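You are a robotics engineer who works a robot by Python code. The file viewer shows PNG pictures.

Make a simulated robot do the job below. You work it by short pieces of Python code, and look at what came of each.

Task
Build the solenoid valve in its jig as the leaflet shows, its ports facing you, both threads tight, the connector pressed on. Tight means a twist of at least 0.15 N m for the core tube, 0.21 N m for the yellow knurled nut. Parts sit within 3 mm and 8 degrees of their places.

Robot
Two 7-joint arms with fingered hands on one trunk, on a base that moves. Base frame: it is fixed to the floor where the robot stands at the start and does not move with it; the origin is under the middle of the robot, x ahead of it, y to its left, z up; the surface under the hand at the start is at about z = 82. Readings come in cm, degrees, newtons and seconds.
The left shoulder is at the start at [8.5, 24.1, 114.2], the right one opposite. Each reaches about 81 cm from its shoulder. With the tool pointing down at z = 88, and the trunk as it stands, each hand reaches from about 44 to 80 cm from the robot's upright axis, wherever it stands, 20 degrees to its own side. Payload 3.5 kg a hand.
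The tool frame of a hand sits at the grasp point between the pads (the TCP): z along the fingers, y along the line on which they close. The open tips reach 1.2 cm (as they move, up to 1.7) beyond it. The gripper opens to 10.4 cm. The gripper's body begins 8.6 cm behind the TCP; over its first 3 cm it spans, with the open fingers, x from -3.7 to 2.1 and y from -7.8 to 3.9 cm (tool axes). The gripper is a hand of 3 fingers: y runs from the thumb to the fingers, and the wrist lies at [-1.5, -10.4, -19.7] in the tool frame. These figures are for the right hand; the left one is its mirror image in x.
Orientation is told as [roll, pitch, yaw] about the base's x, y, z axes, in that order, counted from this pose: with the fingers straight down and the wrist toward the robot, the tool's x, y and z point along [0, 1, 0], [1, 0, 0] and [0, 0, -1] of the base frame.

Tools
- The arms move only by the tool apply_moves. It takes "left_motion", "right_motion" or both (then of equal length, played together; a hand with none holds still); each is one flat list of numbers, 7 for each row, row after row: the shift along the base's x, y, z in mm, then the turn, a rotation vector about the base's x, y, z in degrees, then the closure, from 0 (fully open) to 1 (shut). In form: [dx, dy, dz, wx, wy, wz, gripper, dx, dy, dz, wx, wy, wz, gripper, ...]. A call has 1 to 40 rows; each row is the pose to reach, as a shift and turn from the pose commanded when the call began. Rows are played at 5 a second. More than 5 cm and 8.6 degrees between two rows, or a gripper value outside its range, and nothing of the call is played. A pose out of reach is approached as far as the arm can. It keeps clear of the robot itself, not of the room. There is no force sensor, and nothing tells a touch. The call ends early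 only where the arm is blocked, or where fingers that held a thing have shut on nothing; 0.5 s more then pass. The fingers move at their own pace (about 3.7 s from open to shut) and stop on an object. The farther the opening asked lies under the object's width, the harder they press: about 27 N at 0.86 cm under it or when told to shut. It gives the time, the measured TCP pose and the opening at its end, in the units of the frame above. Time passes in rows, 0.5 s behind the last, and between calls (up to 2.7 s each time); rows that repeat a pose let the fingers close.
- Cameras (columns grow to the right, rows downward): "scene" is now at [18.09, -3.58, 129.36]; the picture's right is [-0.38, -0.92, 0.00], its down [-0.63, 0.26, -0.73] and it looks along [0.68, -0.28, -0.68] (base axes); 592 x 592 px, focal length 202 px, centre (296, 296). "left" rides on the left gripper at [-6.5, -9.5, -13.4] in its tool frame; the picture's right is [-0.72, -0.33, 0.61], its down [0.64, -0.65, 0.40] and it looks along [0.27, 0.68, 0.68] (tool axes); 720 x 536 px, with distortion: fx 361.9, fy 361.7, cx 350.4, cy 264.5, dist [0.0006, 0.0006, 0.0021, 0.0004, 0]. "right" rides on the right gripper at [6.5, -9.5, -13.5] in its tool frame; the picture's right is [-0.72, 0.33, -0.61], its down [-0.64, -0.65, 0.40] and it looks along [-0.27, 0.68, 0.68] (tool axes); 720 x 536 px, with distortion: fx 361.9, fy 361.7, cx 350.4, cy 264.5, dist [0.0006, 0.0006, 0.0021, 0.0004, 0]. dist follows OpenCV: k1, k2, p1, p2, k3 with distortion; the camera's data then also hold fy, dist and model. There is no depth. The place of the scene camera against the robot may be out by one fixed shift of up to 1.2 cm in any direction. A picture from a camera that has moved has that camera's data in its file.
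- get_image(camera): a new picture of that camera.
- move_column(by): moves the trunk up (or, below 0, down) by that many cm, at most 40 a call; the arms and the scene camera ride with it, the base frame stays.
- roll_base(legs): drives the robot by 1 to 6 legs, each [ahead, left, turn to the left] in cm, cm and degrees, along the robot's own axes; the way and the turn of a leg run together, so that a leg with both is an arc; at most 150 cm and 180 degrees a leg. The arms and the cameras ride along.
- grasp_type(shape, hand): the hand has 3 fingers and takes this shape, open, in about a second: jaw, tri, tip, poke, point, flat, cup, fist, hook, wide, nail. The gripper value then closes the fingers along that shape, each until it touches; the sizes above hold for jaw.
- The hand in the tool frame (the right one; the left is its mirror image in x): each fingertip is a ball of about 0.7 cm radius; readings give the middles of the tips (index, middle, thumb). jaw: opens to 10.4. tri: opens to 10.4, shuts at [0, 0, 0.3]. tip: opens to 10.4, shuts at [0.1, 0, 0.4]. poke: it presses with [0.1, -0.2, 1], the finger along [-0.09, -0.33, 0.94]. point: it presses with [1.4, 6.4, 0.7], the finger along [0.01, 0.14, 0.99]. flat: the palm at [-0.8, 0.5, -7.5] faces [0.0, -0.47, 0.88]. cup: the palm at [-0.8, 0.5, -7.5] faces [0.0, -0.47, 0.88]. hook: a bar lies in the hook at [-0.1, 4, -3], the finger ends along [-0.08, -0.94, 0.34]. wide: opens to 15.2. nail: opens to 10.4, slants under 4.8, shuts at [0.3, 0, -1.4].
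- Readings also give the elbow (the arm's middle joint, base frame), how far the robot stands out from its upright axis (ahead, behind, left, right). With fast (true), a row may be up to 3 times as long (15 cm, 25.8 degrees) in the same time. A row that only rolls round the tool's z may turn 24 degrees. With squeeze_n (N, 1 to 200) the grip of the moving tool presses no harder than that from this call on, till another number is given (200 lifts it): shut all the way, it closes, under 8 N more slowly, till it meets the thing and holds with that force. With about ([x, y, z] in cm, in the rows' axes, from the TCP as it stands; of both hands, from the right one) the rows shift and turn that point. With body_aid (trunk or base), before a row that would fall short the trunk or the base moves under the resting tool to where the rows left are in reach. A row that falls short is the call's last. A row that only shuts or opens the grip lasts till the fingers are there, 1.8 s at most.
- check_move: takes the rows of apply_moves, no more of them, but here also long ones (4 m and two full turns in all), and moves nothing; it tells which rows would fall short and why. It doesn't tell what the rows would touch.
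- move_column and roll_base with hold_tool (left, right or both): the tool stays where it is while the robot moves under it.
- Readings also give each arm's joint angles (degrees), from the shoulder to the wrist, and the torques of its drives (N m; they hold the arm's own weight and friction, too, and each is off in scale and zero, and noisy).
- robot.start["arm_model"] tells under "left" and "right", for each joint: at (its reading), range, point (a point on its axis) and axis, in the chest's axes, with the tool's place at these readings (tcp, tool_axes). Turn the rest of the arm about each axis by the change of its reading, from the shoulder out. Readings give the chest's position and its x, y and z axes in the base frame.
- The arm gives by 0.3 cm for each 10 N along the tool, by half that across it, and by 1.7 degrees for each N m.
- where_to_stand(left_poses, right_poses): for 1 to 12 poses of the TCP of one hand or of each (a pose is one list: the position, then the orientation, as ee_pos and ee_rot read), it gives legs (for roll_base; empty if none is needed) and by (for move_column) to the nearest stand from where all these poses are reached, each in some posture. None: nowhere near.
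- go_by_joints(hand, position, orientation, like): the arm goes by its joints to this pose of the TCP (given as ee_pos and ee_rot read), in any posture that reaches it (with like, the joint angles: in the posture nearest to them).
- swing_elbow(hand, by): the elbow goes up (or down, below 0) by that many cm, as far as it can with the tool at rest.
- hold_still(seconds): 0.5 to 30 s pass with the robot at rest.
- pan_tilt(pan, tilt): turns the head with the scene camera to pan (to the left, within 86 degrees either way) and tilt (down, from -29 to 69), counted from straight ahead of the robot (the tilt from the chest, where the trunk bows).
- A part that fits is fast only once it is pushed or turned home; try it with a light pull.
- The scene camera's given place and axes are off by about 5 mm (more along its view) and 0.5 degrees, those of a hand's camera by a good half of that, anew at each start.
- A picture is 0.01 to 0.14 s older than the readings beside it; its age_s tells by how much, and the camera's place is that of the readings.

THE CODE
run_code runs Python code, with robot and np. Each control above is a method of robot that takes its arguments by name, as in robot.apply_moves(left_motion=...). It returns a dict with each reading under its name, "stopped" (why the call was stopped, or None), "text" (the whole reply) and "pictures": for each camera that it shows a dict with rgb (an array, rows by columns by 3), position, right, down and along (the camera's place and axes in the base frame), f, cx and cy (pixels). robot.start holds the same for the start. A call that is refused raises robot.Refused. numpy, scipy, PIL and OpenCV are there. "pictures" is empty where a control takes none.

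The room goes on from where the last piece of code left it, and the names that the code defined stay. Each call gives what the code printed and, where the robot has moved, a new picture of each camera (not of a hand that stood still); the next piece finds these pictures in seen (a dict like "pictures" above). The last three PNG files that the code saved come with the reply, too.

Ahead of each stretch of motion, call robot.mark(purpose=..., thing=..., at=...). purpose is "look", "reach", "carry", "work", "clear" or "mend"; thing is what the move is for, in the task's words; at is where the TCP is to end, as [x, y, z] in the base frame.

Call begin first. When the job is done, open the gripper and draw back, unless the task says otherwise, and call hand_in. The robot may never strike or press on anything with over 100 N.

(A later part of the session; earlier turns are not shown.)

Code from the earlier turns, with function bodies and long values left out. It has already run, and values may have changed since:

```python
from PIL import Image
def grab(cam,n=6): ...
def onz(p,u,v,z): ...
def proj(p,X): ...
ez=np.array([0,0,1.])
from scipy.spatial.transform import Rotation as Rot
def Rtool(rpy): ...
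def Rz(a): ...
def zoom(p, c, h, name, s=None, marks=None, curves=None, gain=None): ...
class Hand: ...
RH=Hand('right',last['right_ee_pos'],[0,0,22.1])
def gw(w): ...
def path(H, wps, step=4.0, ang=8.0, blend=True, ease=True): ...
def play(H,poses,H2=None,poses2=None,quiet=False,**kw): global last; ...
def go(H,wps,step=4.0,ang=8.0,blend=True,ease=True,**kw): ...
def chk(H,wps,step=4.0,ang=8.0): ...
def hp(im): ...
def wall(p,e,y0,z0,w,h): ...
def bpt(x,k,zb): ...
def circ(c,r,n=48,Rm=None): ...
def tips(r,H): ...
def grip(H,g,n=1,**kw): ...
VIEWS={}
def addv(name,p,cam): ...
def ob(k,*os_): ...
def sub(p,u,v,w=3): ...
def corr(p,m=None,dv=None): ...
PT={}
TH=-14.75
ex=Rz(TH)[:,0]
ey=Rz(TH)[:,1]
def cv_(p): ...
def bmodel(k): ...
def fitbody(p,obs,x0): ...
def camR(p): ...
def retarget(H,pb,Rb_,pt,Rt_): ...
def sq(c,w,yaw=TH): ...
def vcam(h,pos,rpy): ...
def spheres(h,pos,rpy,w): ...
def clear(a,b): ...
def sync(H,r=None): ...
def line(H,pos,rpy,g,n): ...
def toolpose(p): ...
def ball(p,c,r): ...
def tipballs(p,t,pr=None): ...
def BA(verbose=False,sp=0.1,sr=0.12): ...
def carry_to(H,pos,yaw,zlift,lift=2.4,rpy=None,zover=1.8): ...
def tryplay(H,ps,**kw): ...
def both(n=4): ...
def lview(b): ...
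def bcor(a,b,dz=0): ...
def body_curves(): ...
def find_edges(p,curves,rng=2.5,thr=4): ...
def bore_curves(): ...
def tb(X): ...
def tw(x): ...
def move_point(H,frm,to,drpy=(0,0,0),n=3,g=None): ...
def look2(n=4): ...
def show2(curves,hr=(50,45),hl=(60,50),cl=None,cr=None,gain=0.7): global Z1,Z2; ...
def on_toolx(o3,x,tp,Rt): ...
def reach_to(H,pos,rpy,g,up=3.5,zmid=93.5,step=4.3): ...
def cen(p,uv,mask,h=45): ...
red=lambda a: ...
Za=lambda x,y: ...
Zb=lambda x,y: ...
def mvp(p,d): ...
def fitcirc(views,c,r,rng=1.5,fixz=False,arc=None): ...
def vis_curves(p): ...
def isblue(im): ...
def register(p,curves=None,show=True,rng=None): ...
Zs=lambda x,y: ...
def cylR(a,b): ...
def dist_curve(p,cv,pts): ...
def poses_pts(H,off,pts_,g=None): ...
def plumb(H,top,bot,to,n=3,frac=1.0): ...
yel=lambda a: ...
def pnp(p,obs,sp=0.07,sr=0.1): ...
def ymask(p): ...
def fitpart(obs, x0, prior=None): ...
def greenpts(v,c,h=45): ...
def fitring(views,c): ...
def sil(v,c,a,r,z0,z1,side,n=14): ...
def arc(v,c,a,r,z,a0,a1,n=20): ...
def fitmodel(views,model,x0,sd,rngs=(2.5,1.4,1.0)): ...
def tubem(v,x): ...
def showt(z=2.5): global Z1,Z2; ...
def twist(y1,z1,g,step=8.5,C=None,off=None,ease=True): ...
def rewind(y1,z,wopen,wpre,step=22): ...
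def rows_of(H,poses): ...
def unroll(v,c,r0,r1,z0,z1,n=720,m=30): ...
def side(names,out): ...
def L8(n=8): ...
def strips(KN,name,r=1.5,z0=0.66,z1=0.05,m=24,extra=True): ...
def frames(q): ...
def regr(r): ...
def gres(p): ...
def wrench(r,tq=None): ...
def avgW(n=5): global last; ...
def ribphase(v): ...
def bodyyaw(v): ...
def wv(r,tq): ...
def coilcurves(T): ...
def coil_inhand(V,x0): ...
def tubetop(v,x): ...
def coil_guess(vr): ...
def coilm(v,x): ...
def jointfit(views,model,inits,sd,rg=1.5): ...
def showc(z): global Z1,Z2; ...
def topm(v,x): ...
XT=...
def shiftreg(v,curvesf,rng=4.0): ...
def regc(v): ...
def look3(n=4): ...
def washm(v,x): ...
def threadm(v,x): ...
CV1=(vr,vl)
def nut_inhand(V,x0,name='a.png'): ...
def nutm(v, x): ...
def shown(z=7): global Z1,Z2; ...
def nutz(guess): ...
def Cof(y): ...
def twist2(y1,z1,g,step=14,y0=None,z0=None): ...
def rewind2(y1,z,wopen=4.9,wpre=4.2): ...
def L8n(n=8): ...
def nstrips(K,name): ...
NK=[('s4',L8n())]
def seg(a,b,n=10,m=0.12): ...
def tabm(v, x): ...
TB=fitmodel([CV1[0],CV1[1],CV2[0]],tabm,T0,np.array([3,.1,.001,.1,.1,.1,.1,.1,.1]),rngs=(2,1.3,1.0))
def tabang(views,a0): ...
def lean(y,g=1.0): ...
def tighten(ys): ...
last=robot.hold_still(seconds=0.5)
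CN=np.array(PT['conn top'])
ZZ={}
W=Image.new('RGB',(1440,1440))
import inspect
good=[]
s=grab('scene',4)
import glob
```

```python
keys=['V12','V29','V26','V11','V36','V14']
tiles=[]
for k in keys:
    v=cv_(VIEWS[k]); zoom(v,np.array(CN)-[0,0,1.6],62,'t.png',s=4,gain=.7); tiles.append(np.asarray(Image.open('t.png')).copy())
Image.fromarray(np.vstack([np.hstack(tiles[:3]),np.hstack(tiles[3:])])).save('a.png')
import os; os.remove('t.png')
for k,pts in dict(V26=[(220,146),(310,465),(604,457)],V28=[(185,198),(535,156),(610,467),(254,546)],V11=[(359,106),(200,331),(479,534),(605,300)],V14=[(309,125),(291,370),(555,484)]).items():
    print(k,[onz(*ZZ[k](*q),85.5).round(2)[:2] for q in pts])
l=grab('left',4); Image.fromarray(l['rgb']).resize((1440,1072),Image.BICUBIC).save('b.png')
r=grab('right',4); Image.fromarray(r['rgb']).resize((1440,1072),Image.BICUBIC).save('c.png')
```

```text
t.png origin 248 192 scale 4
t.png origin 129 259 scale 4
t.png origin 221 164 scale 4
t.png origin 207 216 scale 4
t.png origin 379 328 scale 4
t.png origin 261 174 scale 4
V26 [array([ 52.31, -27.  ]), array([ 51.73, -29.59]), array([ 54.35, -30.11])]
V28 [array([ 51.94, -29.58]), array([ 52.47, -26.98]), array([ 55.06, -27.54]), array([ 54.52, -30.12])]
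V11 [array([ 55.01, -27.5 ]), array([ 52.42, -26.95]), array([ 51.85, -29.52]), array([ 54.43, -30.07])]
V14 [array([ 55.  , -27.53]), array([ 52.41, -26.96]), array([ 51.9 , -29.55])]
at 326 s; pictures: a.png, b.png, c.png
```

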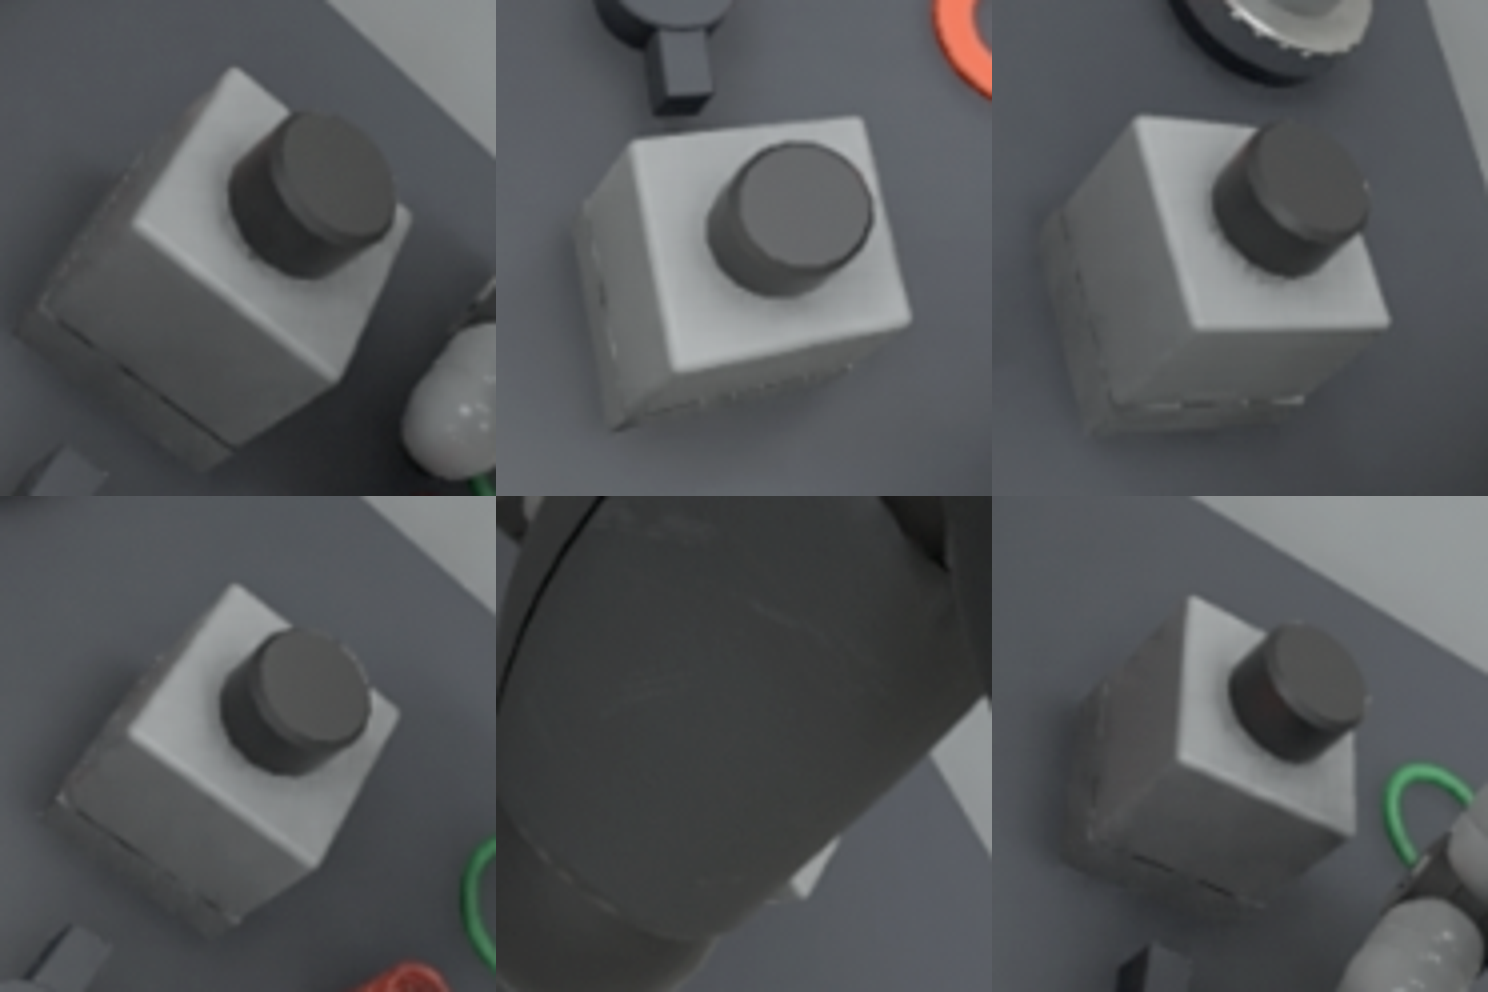

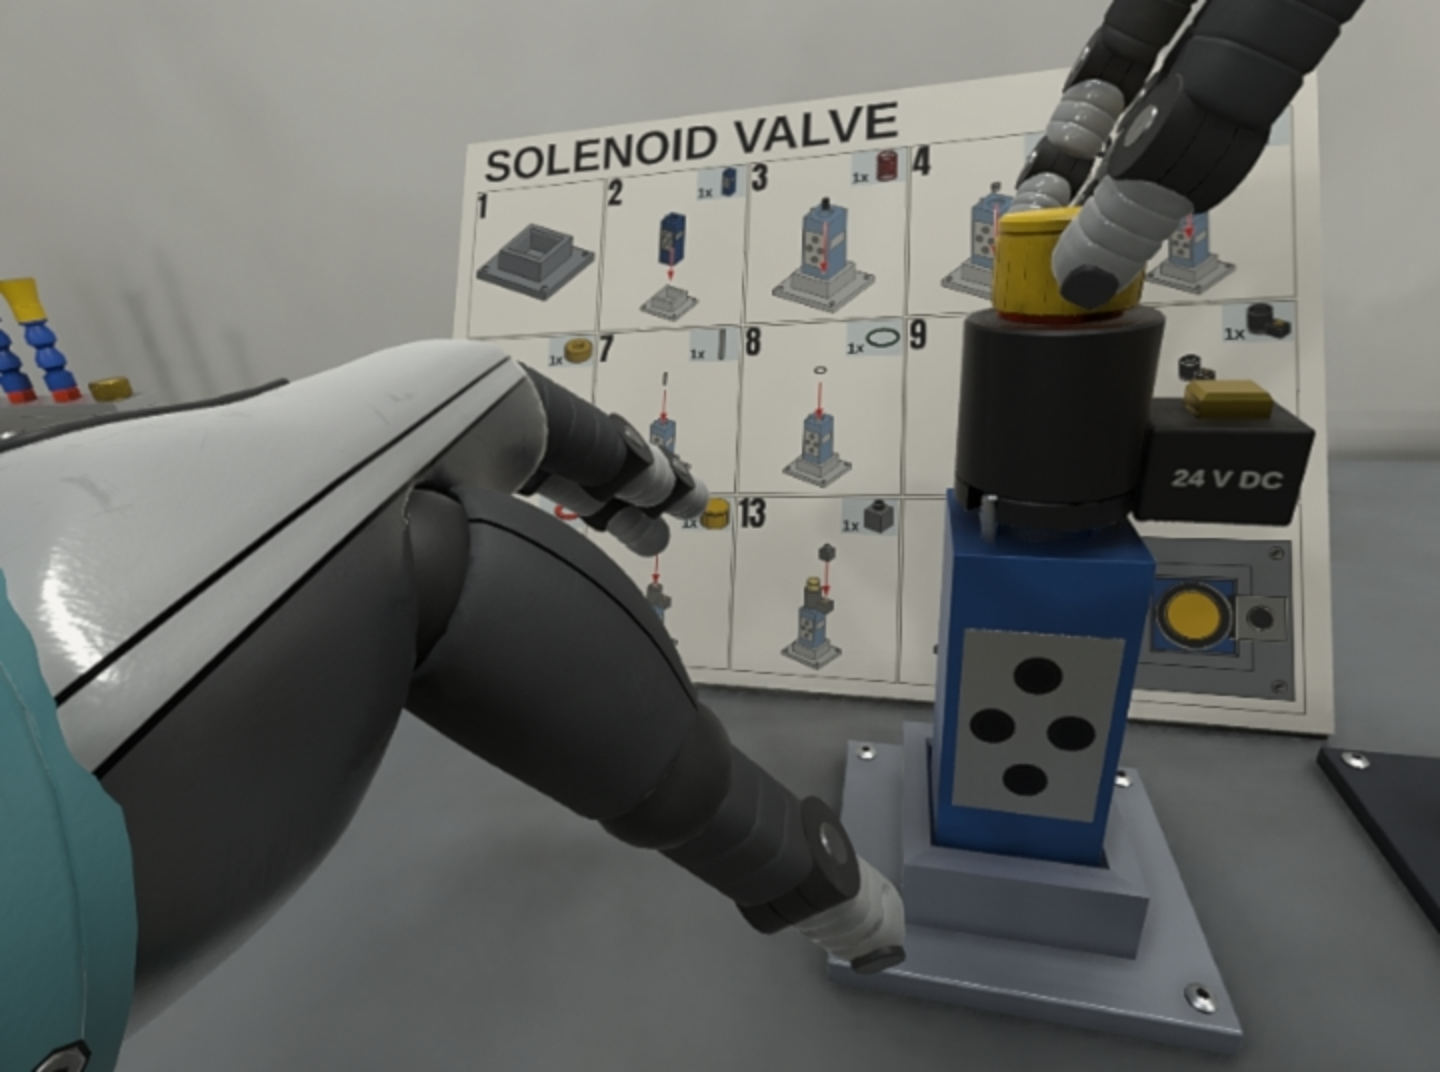

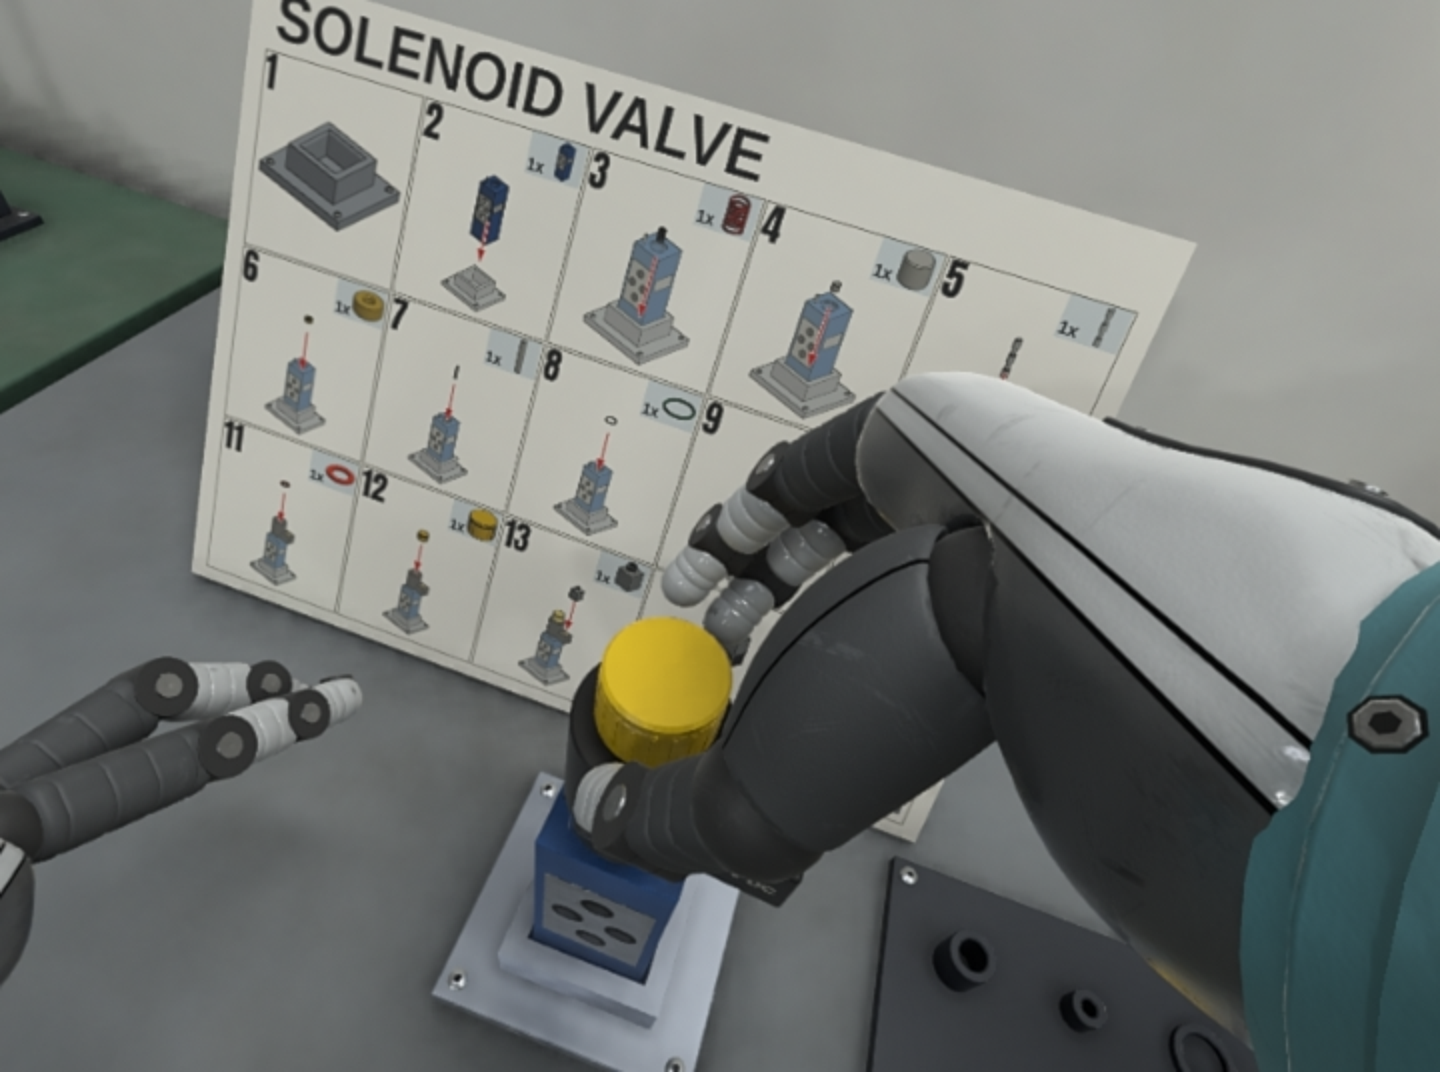

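```python
def boxm(v,C,R_,hw,hh,gl=True):
    # C: centre of top face
    P=lambda a,b,z:C+R_@np.array([a,b,z]); o=(v['position']-C)@R_
    cs=[]; cor=[(-1,-1),(1,-1),(1,1),(-1,1)]
    vis=[o[1]<-hw,o[0]>hw,o[1]>hw,o[0]<-hw]
    for i in range(4):
        a,b=np.array(cor[i])*hw,np.array(cor[(i+1)%4])*hw
        if o[2]>0 or vis[i]: cs.append(seg(P(*a,0),P(*b,0),14,.08))
        if vis[i]: cs.append(seg(P(*a,-hh),P(*b,-hh),10))
        if vis[i] or vis[i-1]: cs.append(seg(P(*a,0),P(*a,-hh),8))
    return cs
vs=[cv_(VIEWS[k]) for k in ['V12','V29','V26','V11','V14','V15','V30','V10']]
x0=np.array([53.43,-28.53,85.5,-12,1.32,2.7])
vis0={id(v):None for v in vs}
XC=fitmodel(vs,lambda v,x:boxm(v,x[:3],Rz(x[3]),x[4],x[5]),x0,np.array([.5,.5,.5,5,.2,.3]))
tiles=[]
for v in vs[:6]:
    zoom(v,XC[:3]-[0,0,.7],62,'t.png',s=4,gain=.7,curves=boxm(v,XC[:3],Rz(XC[3]),XC[4],XC[5])); tiles.append(np.asarray(Image.open('t.png')).copy())
Image.fromarray(np.vstack([np.hstack(tiles[:3]),np.hstack(tiles[3:])])).save('a.png'); os.remove('t.png')
print(last['right_fingertips'],last['right_joint angles'])
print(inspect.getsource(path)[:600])
```

```text
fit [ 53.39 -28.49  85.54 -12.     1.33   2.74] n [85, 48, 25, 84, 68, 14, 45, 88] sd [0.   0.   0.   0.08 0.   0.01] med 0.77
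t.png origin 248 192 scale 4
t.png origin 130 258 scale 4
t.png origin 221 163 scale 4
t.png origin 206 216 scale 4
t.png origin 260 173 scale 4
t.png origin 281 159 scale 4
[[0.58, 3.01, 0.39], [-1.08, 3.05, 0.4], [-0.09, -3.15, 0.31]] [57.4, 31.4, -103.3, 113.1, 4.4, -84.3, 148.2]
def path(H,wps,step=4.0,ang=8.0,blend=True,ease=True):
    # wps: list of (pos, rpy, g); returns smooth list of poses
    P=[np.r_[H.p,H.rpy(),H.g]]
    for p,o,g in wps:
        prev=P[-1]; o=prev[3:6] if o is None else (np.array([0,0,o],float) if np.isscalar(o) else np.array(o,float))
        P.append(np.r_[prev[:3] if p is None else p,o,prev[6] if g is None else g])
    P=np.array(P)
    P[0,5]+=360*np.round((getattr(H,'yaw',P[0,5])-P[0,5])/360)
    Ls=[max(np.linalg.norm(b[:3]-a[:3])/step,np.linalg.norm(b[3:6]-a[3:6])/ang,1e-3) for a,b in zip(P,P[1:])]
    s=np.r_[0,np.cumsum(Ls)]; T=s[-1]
at 326 s; pictures: a.png
```

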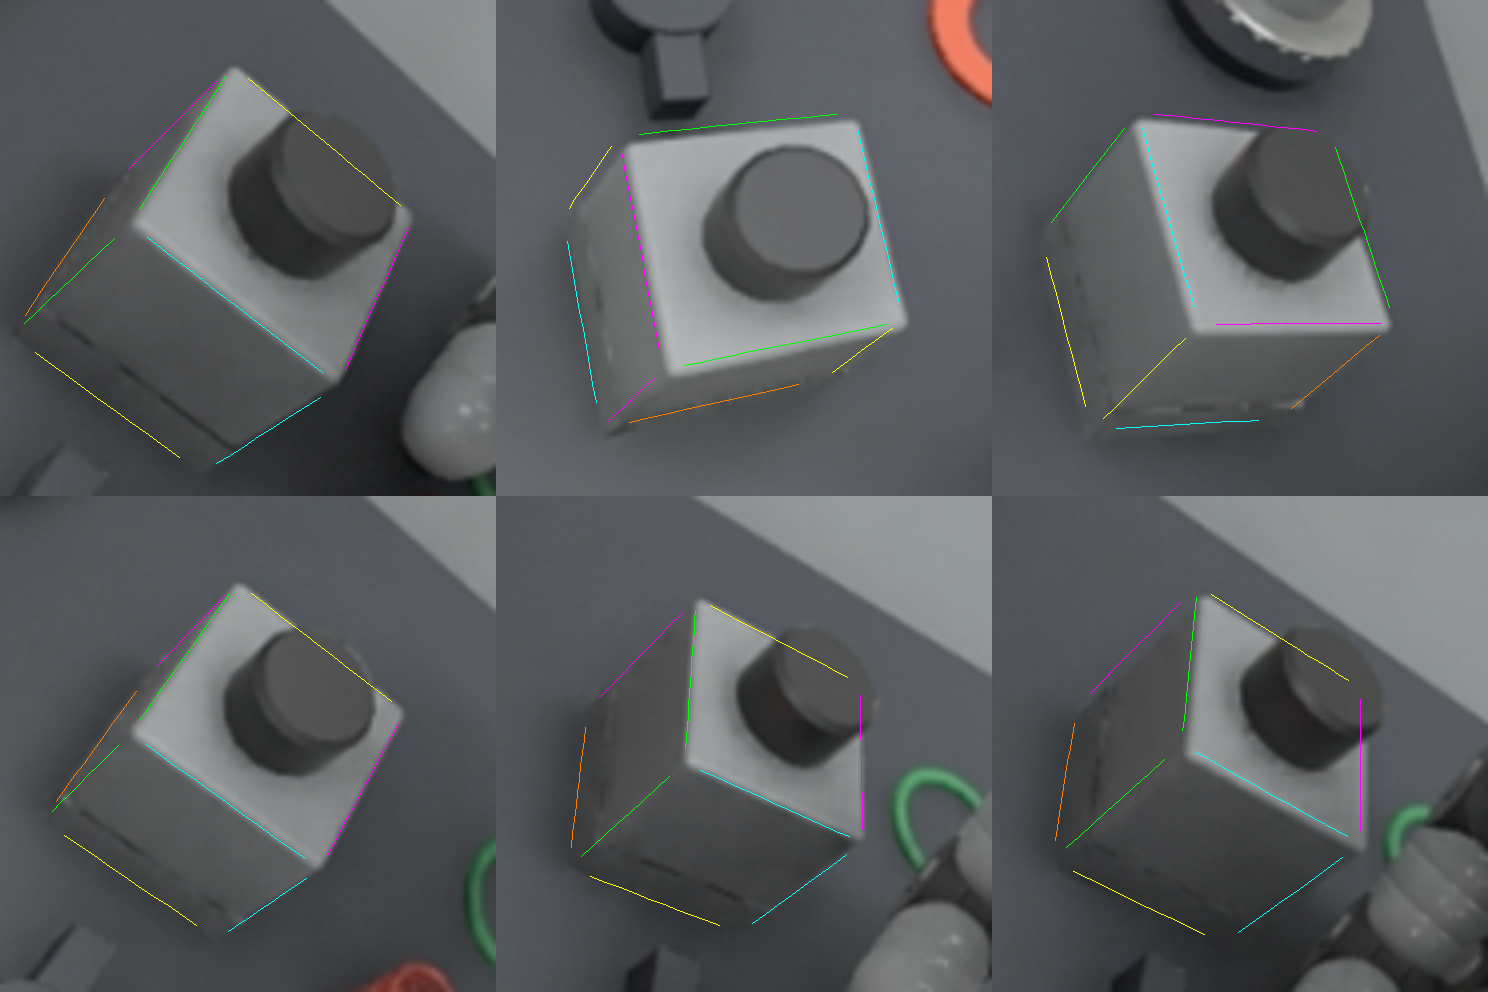

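```python
CC=np.array([53.41,-28.51,84.6]); Rg=Rtool([0,0,-12]); G=CC+Rg@np.array([0.2,-0.03,0])
robot.mark(purpose='reach',thing='connector',at=[float(x) for x in G])
p0=RH.p.copy()
ps=path(RH,[(p0-2.0*ey+3.0*ez,[28,0,-17],None),(p0-9*ey+3.0*ez-0.5*ex,[20,0,-16],None),(G+np.array([0.5,2.5,9]),[0,0,-12],None),(G+[0,0,4.5],[0,0,-12],None),(G,[0,0,-12],None)],step=3.2)
print(np.array(ps).round(1))
tryplay(RH,ps)
v=grab('right',4); addv('V60',v,'right'); v=cv_(v)
x=fitmodel([v],lambda v,x:boxm(v,np.r_[x[:2],85.52],Rz(x[2]),1.33,2.74),np.array([53.41,-28.51,-12]),np.array([.5,.5,3]),rngs=(4,2.5,1.4,1))
tp,tR=toolpose(v); print('in tool',(np.r_[x[:2],84.2]-tp)@tR, tp)
zoom(v,CC,110,'a.png',gain=.7,curves=boxm(v,np.r_[x[:2],85.52],Rz(x[2]),1.33,2.74))
```

```text
[[ 60.7   2.3 104.3  29.1   0.  -17.    0.5]
 [ 60.    0.1 105.7  26.6   0.  -16.8   0.5]
 [ 59.1  -2.6 105.9  23.3   0.  -16.4   0.5]
 [ 58.2  -5.4 105.5  20.1   0.  -16.    0.5]
 [ 57.6  -8.1 104.3  17.4   0.  -15.5   0.5]
 [ 57.1 -10.6 102.7  14.9   0.  -15.    0.5]
 [ 56.6 -13.2 101.2  12.4   0.  -14.5   0.5]
 [ 56.  -15.7  99.7   9.9   0.  -14.    0.5]
 [ 55.5 -18.3  98.1   7.4   0.  -13.5   0.5]
 [ 55.  -20.8  96.6   4.9   0.  -13.    0.5]
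 [ 54.4 -23.4  95.1   2.4   0.  -12.5   0.5]
 [ 54.  -25.7  93.3   0.5   0.  -12.1   0.5]
 [ 53.6 -27.3  90.8   0.    0.  -12.    0.5]
 [ 53.4 -28.2  88.    0.    0.  -12.    0.5]
 [ 53.4 -28.3  85.7   0.    0.  -12.    0.5]
 [ 53.4 -28.3  84.6   0.    0.  -12.    0.5]]
right t 329.4 cmd [ 53.42 -28.31  84.6    0.     0.   -12.     0.55] 
   meas [53.51, -28.32, 84.79] [-0.3, -0.1, -12.3] w 4.71 
   tips [[0.63, 3.16, 0.46], [-1.08, 3.05, 0.4], [-0.09, -3.15, 0.31]] 
   q [36.8, 54.2, -116.9, 101.5, -11.9, -69.3, 143.8] tq [3.82, 5.15, 1.33, 0.56, -0.23, -0.02, -0.03] elbow [48.54, -43.5, 126.85]
fit [ 53.26 -28.4  -12.29] n [71] sd [0.  0.  0.2] med 0.51
in tool [-0.14 -0.17  0.39] [ 53.45 -28.3   84.59]
a.png origin 228 232 scale 4
at 329 s; pictures: scene, right, a.png
```

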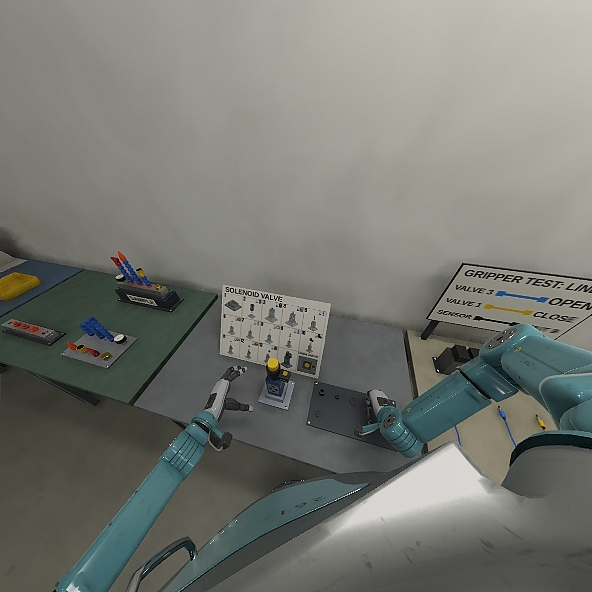

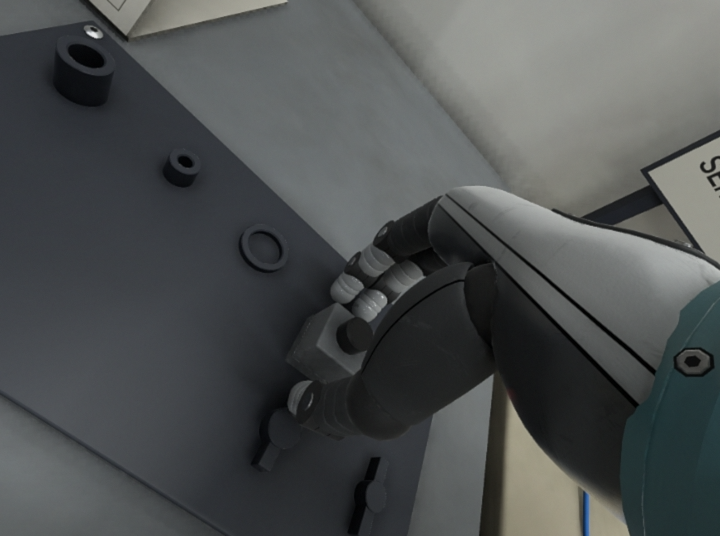

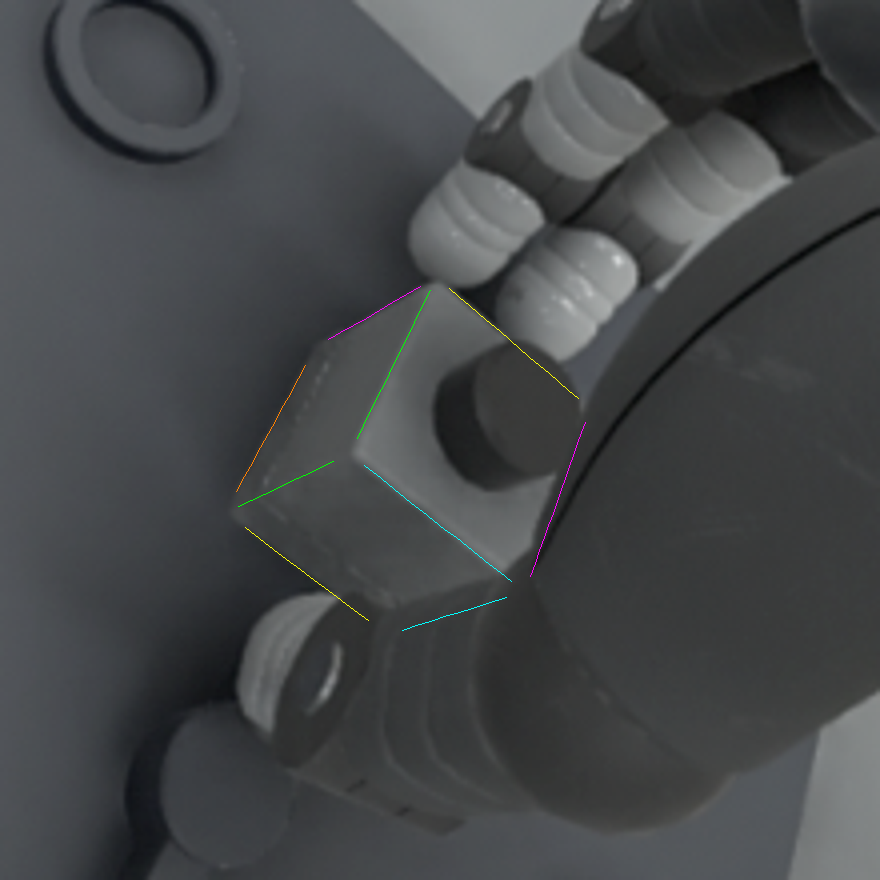

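```python
p=RH.p+Rg@np.array([0.02,-0.12,0])
ps=[np.r_[p,0,0,-12,gw(3.0)],np.r_[p,0,0,-12,1.0]]
play(RH,ps,squeeze_n=25)
v=grab('right',4); addv('V61',v,'right'); v=cv_(v)
tp,tR=toolpose(v)
FL=np.array([[0,1,0],[1,0,0],[0,0,-1.]])  # cube axes (ex-like,ey-like,up) in tool frame
def inh(v,x):
    tp,tR=v['tp'],v['tR']; R_=tR@Rot.from_rotvec(x[3:6],degrees=True).as_matrix()@FL
    return tp+tR@x[:3]+R_[:,2]*1.37,R_
def cubem(v,x):
    C,R_=inh(v,x); return boxm(v,C,R_,1.33,2.74)
v['tp'],v['tR']=tp,tR
XI=fitmodel([v],cubem,np.array([-0.18,0,0.45,0,0,0]),np.array([.2,.05,.2,3,3,3]),rngs=(4,2.5,1.4,1))
zoom(v,CC,110,'a.png',gain=.7,curves=cubem(v,XI))
print([k for k,_ in NK])
```

```text
right t 331.7 cmd [ 53.31 -28.26  84.6    0.     0.   -12.     1.  ] 
   meas [53.24, -28.3, 84.73] [0.0, 0.2, -12.4] w 1.7 
   tips [[0.78, 1.25, 0.34], [-0.93, 1.36, 0.32], [-0.03, -2.22, 0.29]] 
   q [36.8, 54.4, -116.9, 101.8, -11.9, -69.1, 143.8] tq [4.69, 5.65, 1.43, 0.01, -0.14, -0.3, -0.04] elbow [48.62, -43.32, 126.93]
fit [-0.17  0.02  0.75  4.83  0.67  1.64] n [46] sd [0.01 0.02 0.03 0.28 0.16 0.29] med 0.4
a.png origin 225 230 scale 4
['s4', 'e4', 'open', 14, -2, -17, 'rel']
at 332 s; pictures: scene, right, a.png
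```

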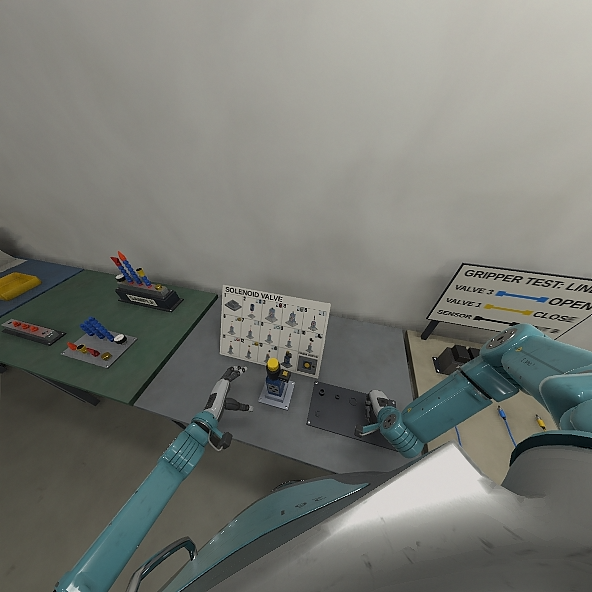

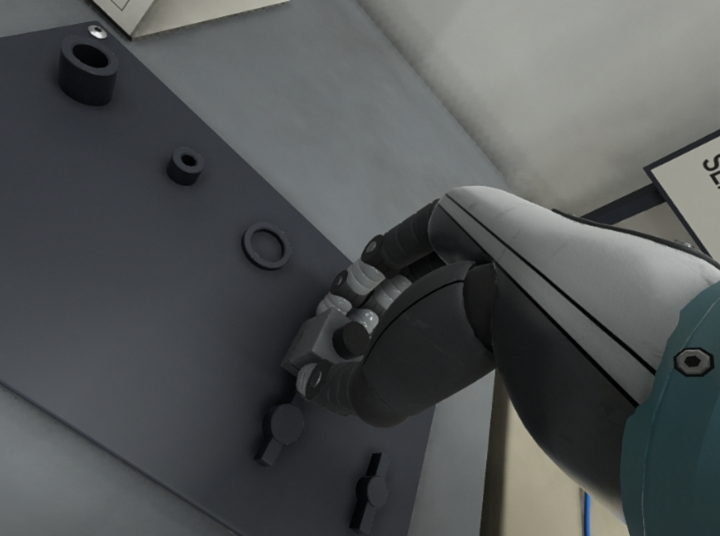

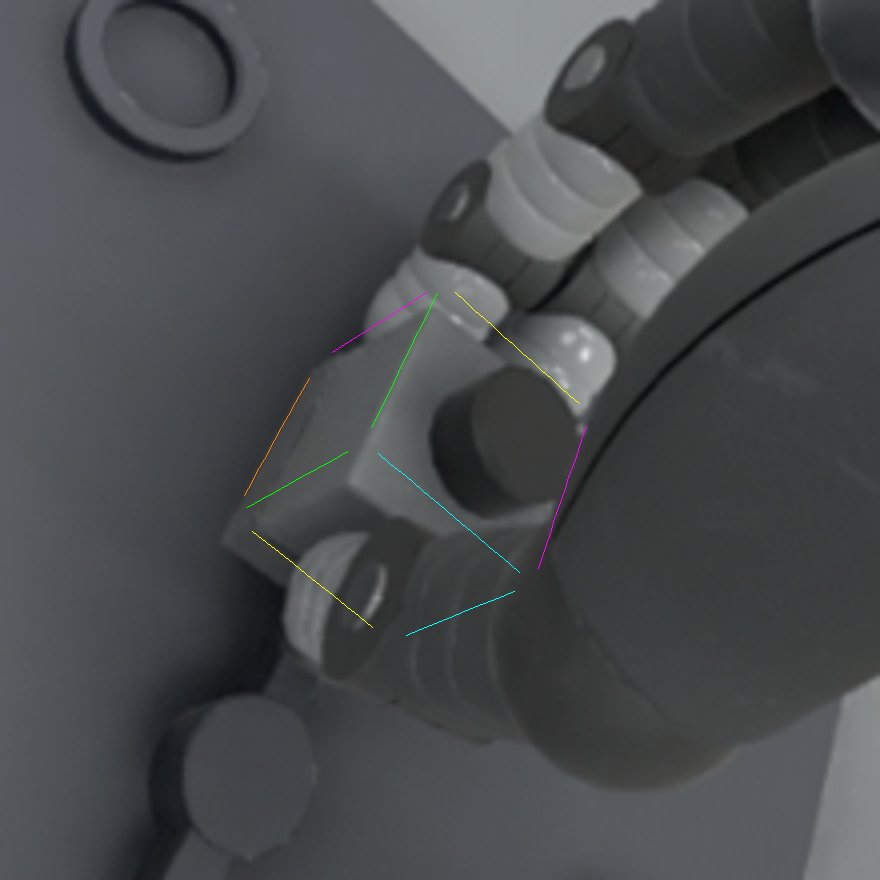

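```python
v=grab('right',6); addv('V61',v,'right'); v=cv_(v); v['tp'],v['tR']=toolpose(v)
XI=fitmodel([v],cubem,np.array([-0.16,-0.46,0.45,0,0,0]),np.array([.2,.1,.1,3,3,3]),rngs=(4,2.5,1.4,1))
zoom(v,CC,80,'a.png',gain=.6,curves=cubem(v,XI))
vl0=L8n(8); print('tabang',tabang([vl0],-4.5))
zoom(vl0,tw([0,-1.5,3.5]),110,'b.png',gain=.6)
NK.append(('free',vl0))
```

```text
fit [-0.1  -0.45  0.54  0.56  0.36 -0.25] n [56] sd [0.01 0.02 0.03 0.23 0.14 0.22] med 0.39
a.png origin 255 260 scale 6
reg2 left 67 [-0.09  0.01  0.    0.1  -0.04 -0.04] med px 0.23
fit [-5.89] n [40] sd [0.17] med 0.97
tabang -5.895283210848655
b.png origin 448 85 scale 4
at 332 s; pictures: a.png, b.png
```

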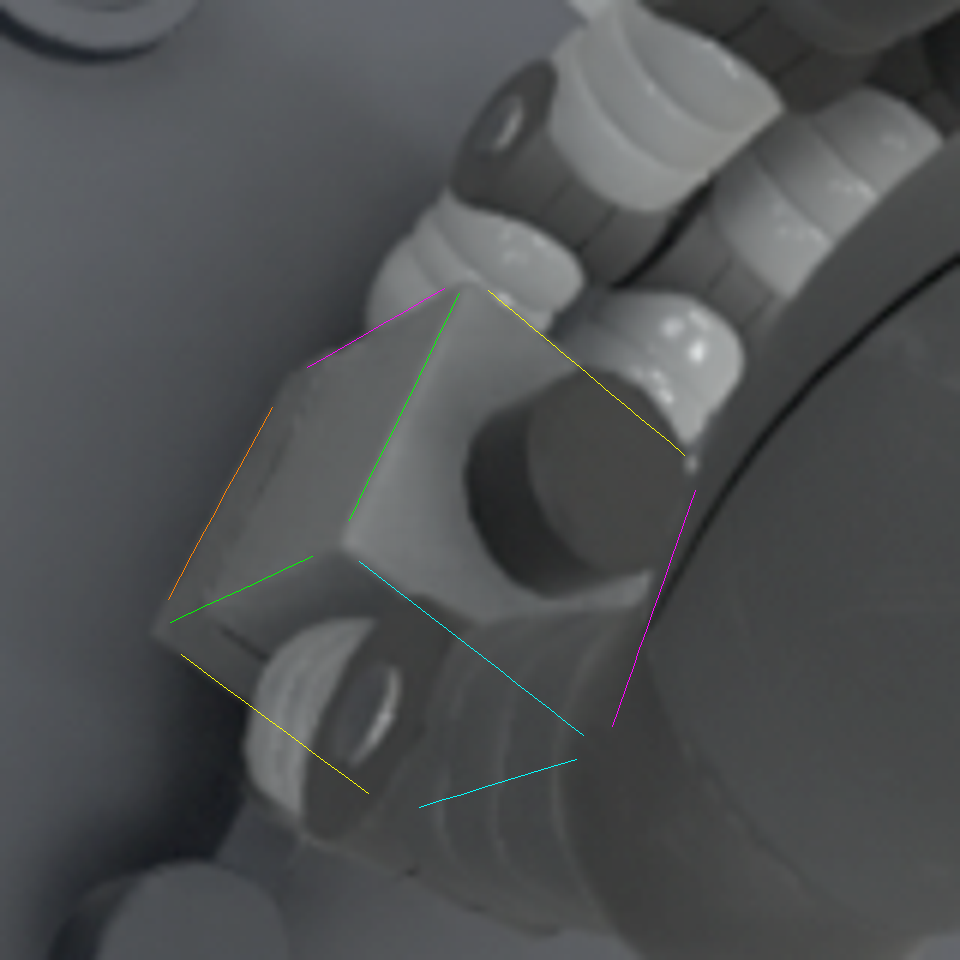

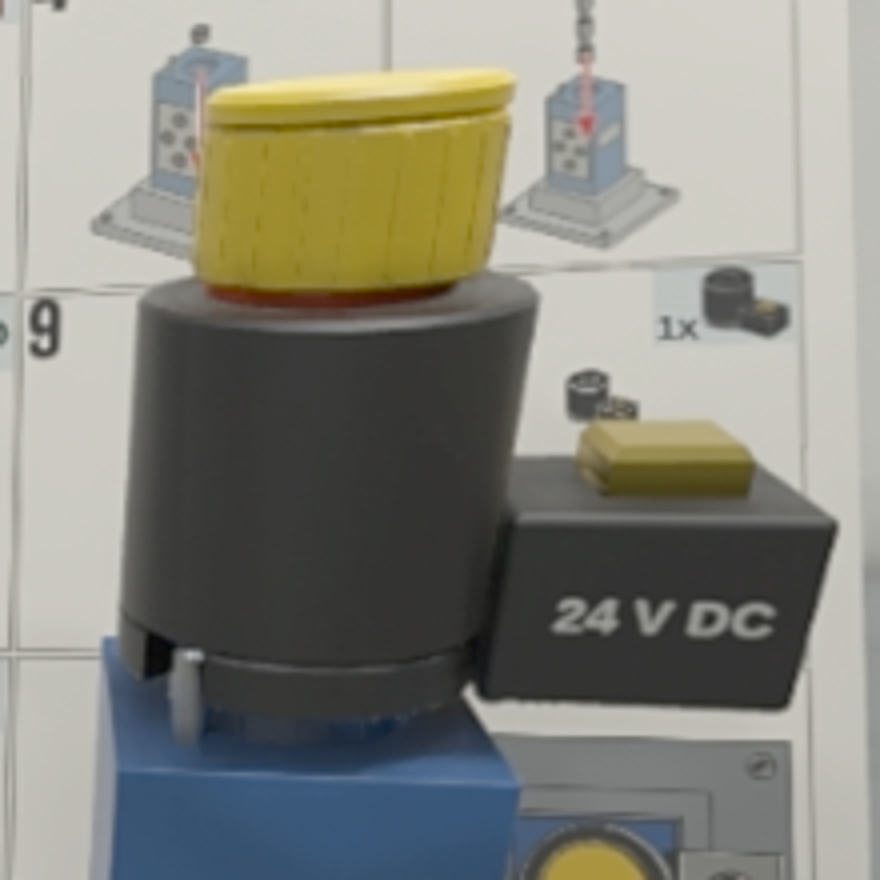

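```python
AN=-5.3; O=tw([XT[0],XT[1],0])
def plugc(an,z): return O+Rz(TH+an)@np.array([0,-3.81,z])
yaw=TH+AN; Rh=Rtool([0,0,yaw]); P1=plugc(AN,3.62+1.8+1.37)-Rh@XI[:3]
robot.mark(purpose='carry',thing='connector',at=[float(x) for x in plugc(AN,4.43)-Rh@XI[:3]])
p0=RH.p.copy()
ps=path(RH,[(p0+[0,0,4],None,None),(p0+np.array([1,5,13]),[0,0,-14],None),(P1-7*ey+[0,0,1.5],[0,0,yaw],None),(P1-1.0*ey+[0,0,1.3],[0,0,yaw],None),(P1,[0,0,yaw],None)],step=3.0)
print(np.array(ps).round(1))
tryplay(RH,ps)
vr,vl=look3(6)
a=tabang([vr],AN); b=tabang([vl],AN)
zoom(vr,plugc(AN,4.5),90,'a.png',gain=.6,curves=tabm(vr,np.r_[a,TB[1:]]))
zoom(vl,plugc(AN,5),90,'b.png',gain=.6,curves=tabm(vl,np.r_[b,TB[1:]]))
```

```text
[[ 53.3 -28.3  86.2   0.    0.  -12.    1. ]
 [ 53.4 -27.8  89.    0.    0.  -12.2   1. ]
 [ 53.6 -26.6  91.6   0.    0.  -12.7   1. ]
 [ 53.9 -25.2  94.1   0.    0.  -13.2   1. ]
 [ 54.2 -23.7  96.5   0.    0.  -13.8   1. ]
 [ 54.7 -21.6  98.2   0.    0.  -14.6   1. ]
 [ 55.4 -19.1  99.4   0.    0.  -15.6   1. ]
 [ 56.  -16.4 100.5   0.    0.  -16.6   1. ]
 [ 56.7 -13.8 101.5   0.    0.  -17.6   1. ]
 [ 57.4 -11.2 102.6   0.    0.  -18.6   1. ]
 [ 58.   -8.6 103.7   0.    0.  -19.5   1. ]
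 [ 58.7  -5.9 104.2   0.    0.  -20.    1. ]
 [ 59.4  -3.1 104.1   0.    0.  -20.    1. ]
 [ 60.   -1.1 103.6   0.    0.  -20.    1. ]
 [ 60.1  -0.5 102.8   0.    0.  -20.    1. ]]
right t 335.0 cmd [ 60.14  -0.49 102.8    0.     0.   -20.05   1.  ] 
   meas [60.22, -0.42, 102.83] [-0.2, 0.2, -20.1] w 1.73 
   tips [[0.78, 1.25, 0.34], [-0.93, 1.36, 0.32], [0.08, -2.23, 0.25]] 
   q [57.9, 22.5, -93.6, 104.9, 26.7, -105.6, 125.3] tq [10.86, -0.33, 4.46, 1.53, -0.67, -0.18, 0.04] elbow [55.91, -24.75, 127.33]
reg2 right 76 [ 0.01 -0.09  0.03 -0.02  0.01 -0.03] med px 0.15
reg2 left 67 [-0.06 -0.02 -0.    0.11 -0.04 -0.05] med px 0.22
fit [-4.29] n [49] sd [0.07] med 1.09
fit [-5.46] n [39] sd [0.17] med 1.02
a.png origin 213 273 scale 5
b.png origin 532 74 scale 5
at 335 s; pictures: scene, right, a.png, b.png
```

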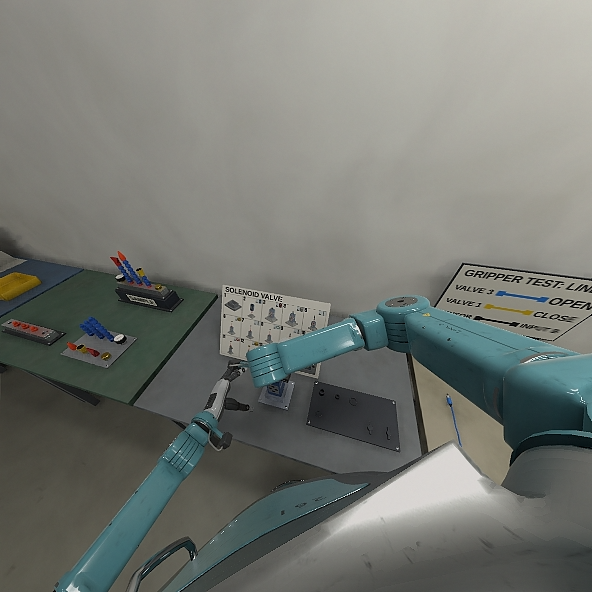

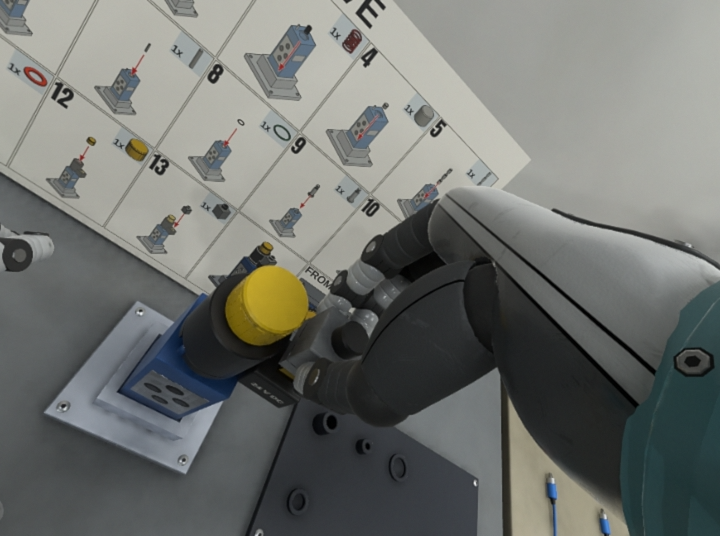

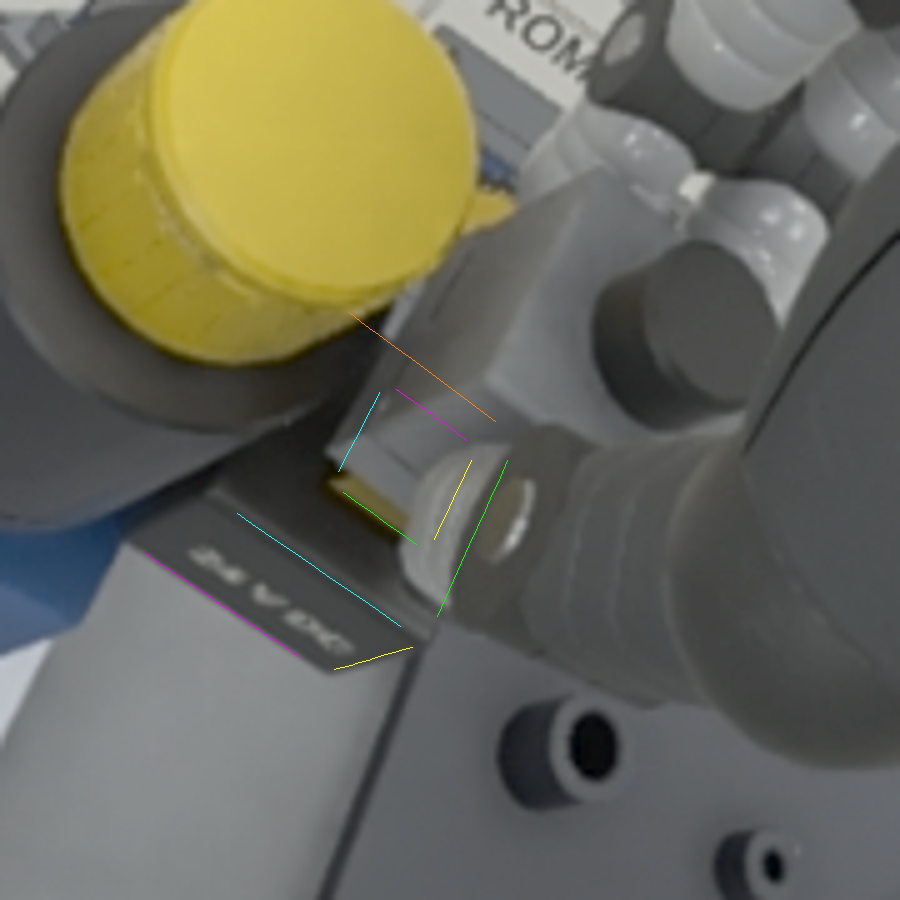

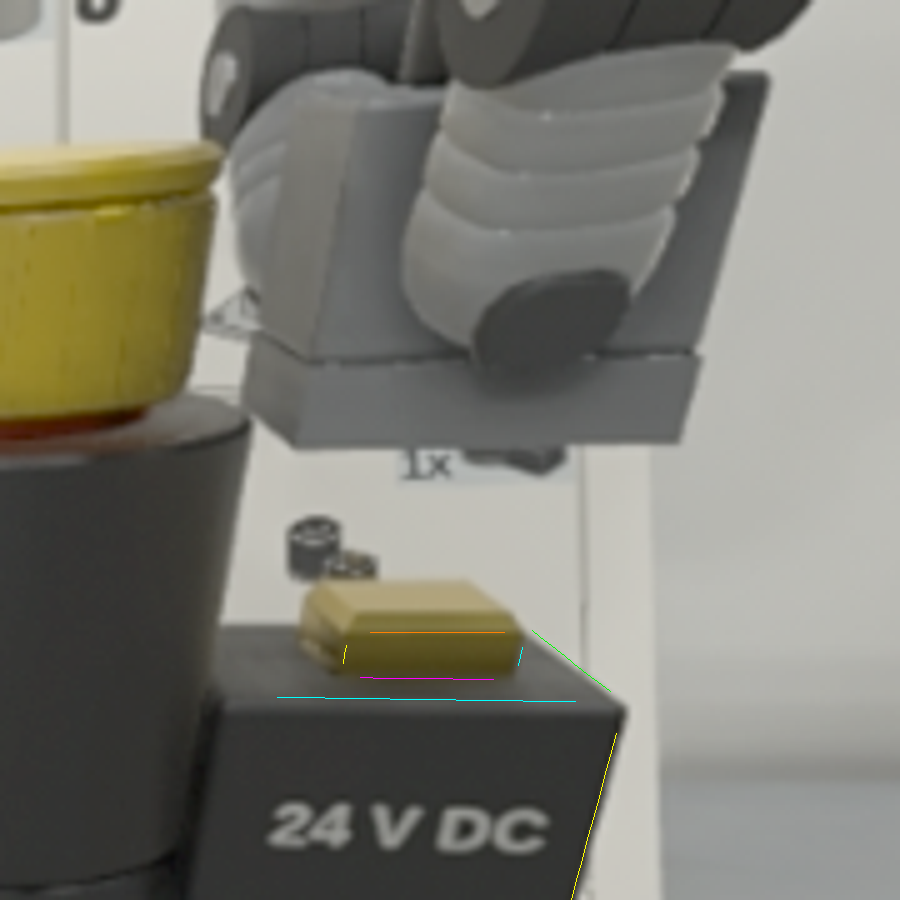

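```python
def cubew(v,x):  # bottom centre in table frame, yaw rel. table, tilts
    R_=Rz(TH+x[3])@Rot.from_rotvec([x[4],x[5],0],degrees=True).as_matrix(); B=tw(x[:3]); P=lambda a,b,z:B+R_@np.array([a*1.33,b*1.33,z])
    if v['cam']=='left':
        return [seg(P(-1,1,0),P(-1,-1,0),14),seg(P(-1,1,0),P(1,1,0),8),seg(P(-1,-1,0),P(-1,-1,2.74),12),seg(P(-1,1,0),P(-1,1,2.74),12),seg(P(1,1,0),P(1,1,2.74),10),seg(P(-1,1,2.74),P(-1,.5,2.74),4)]
    return [seg(P(-1,1,0),P(-1,0.1,0),6),seg(P(-1,1,0),P(1,1,0),12),seg(P(1,1,0),P(1,1,2.74),10),seg(P(1,1,2.74),P(1,0,2.74),8),seg(P(-1,1,2.74),P(1,1,2.74),12),seg(P(-1,1,2.74),P(-1,.4,2.74),5)]
def tabf(v,x):
    t=np.array(TB,float); t[0]=x[0]; t[1]+=x[1]; t[[4,5,8]]+=x[2]; t[[2,3,6]]+=x[3]; cs=tabm(v,t)
    return cs[:3]+[cs[-1]] if v['cam']=='right' else cs
XTb=fitmodel([vr,vl],tabf,np.array([-4.8,0,0,0]),np.array([3,.05,.1,.1]),rngs=(3,2,1.4,1))
vr['tp'],vr['tR']=toolpose(vr); C,R_=inh(vr,XI); b0=tb(C-2.74*R_[:,2]); print(b0)
XW=fitmodel([vr,vl],cubew,np.r_[b0,AN,0,0],np.array([.3,.3,.3,3,3,3]),rngs=(4,2.5,1.4,1))
print('plug',tb(plugc(XTb[0],0)))
zoom(vr,plugc(AN,4.5),90,'a.png',gain=.6,curves=tabf(vr,XTb)+cubew(vr,XW))
zoom(vl,plugc(AN,4.5),100,'b.png',gain=.6,curves=tabf(vl,XTb)+cubew(vl,XW))
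print('bodyyaw',bodyyaw(vr)); print(wrench(last)[0].round(2))
```

```text
fit [-3.78  0.02 -0.04  0.06] n [35, 49] sd [0.14 0.01 0.01 0.01] med 0.83
[-0.3  -3.75  5.44]
fit [-0.25 -3.69  5.34 -7.48  0.26  0.3 ] n [49, 39] sd [0.01 0.01 0.01 0.15 0.14 0.21] med 0.64
plug [-0.19 -3.84  0.  ]
a.png origin 213 273 scale 5
b.png origin 519 75 scale 5
fit [ 0.05 -0.07  0.03 -0.86] n [43] sd [0.01 0.01 0.03 0.12] med 0.3
bodyyaw [ 0.05 -0.07  0.03 -0.86]
[ 0.23  0.26  0.37 -0.02  0.04 -0.03]
at 335 s; pictures: a.png, b.png
```

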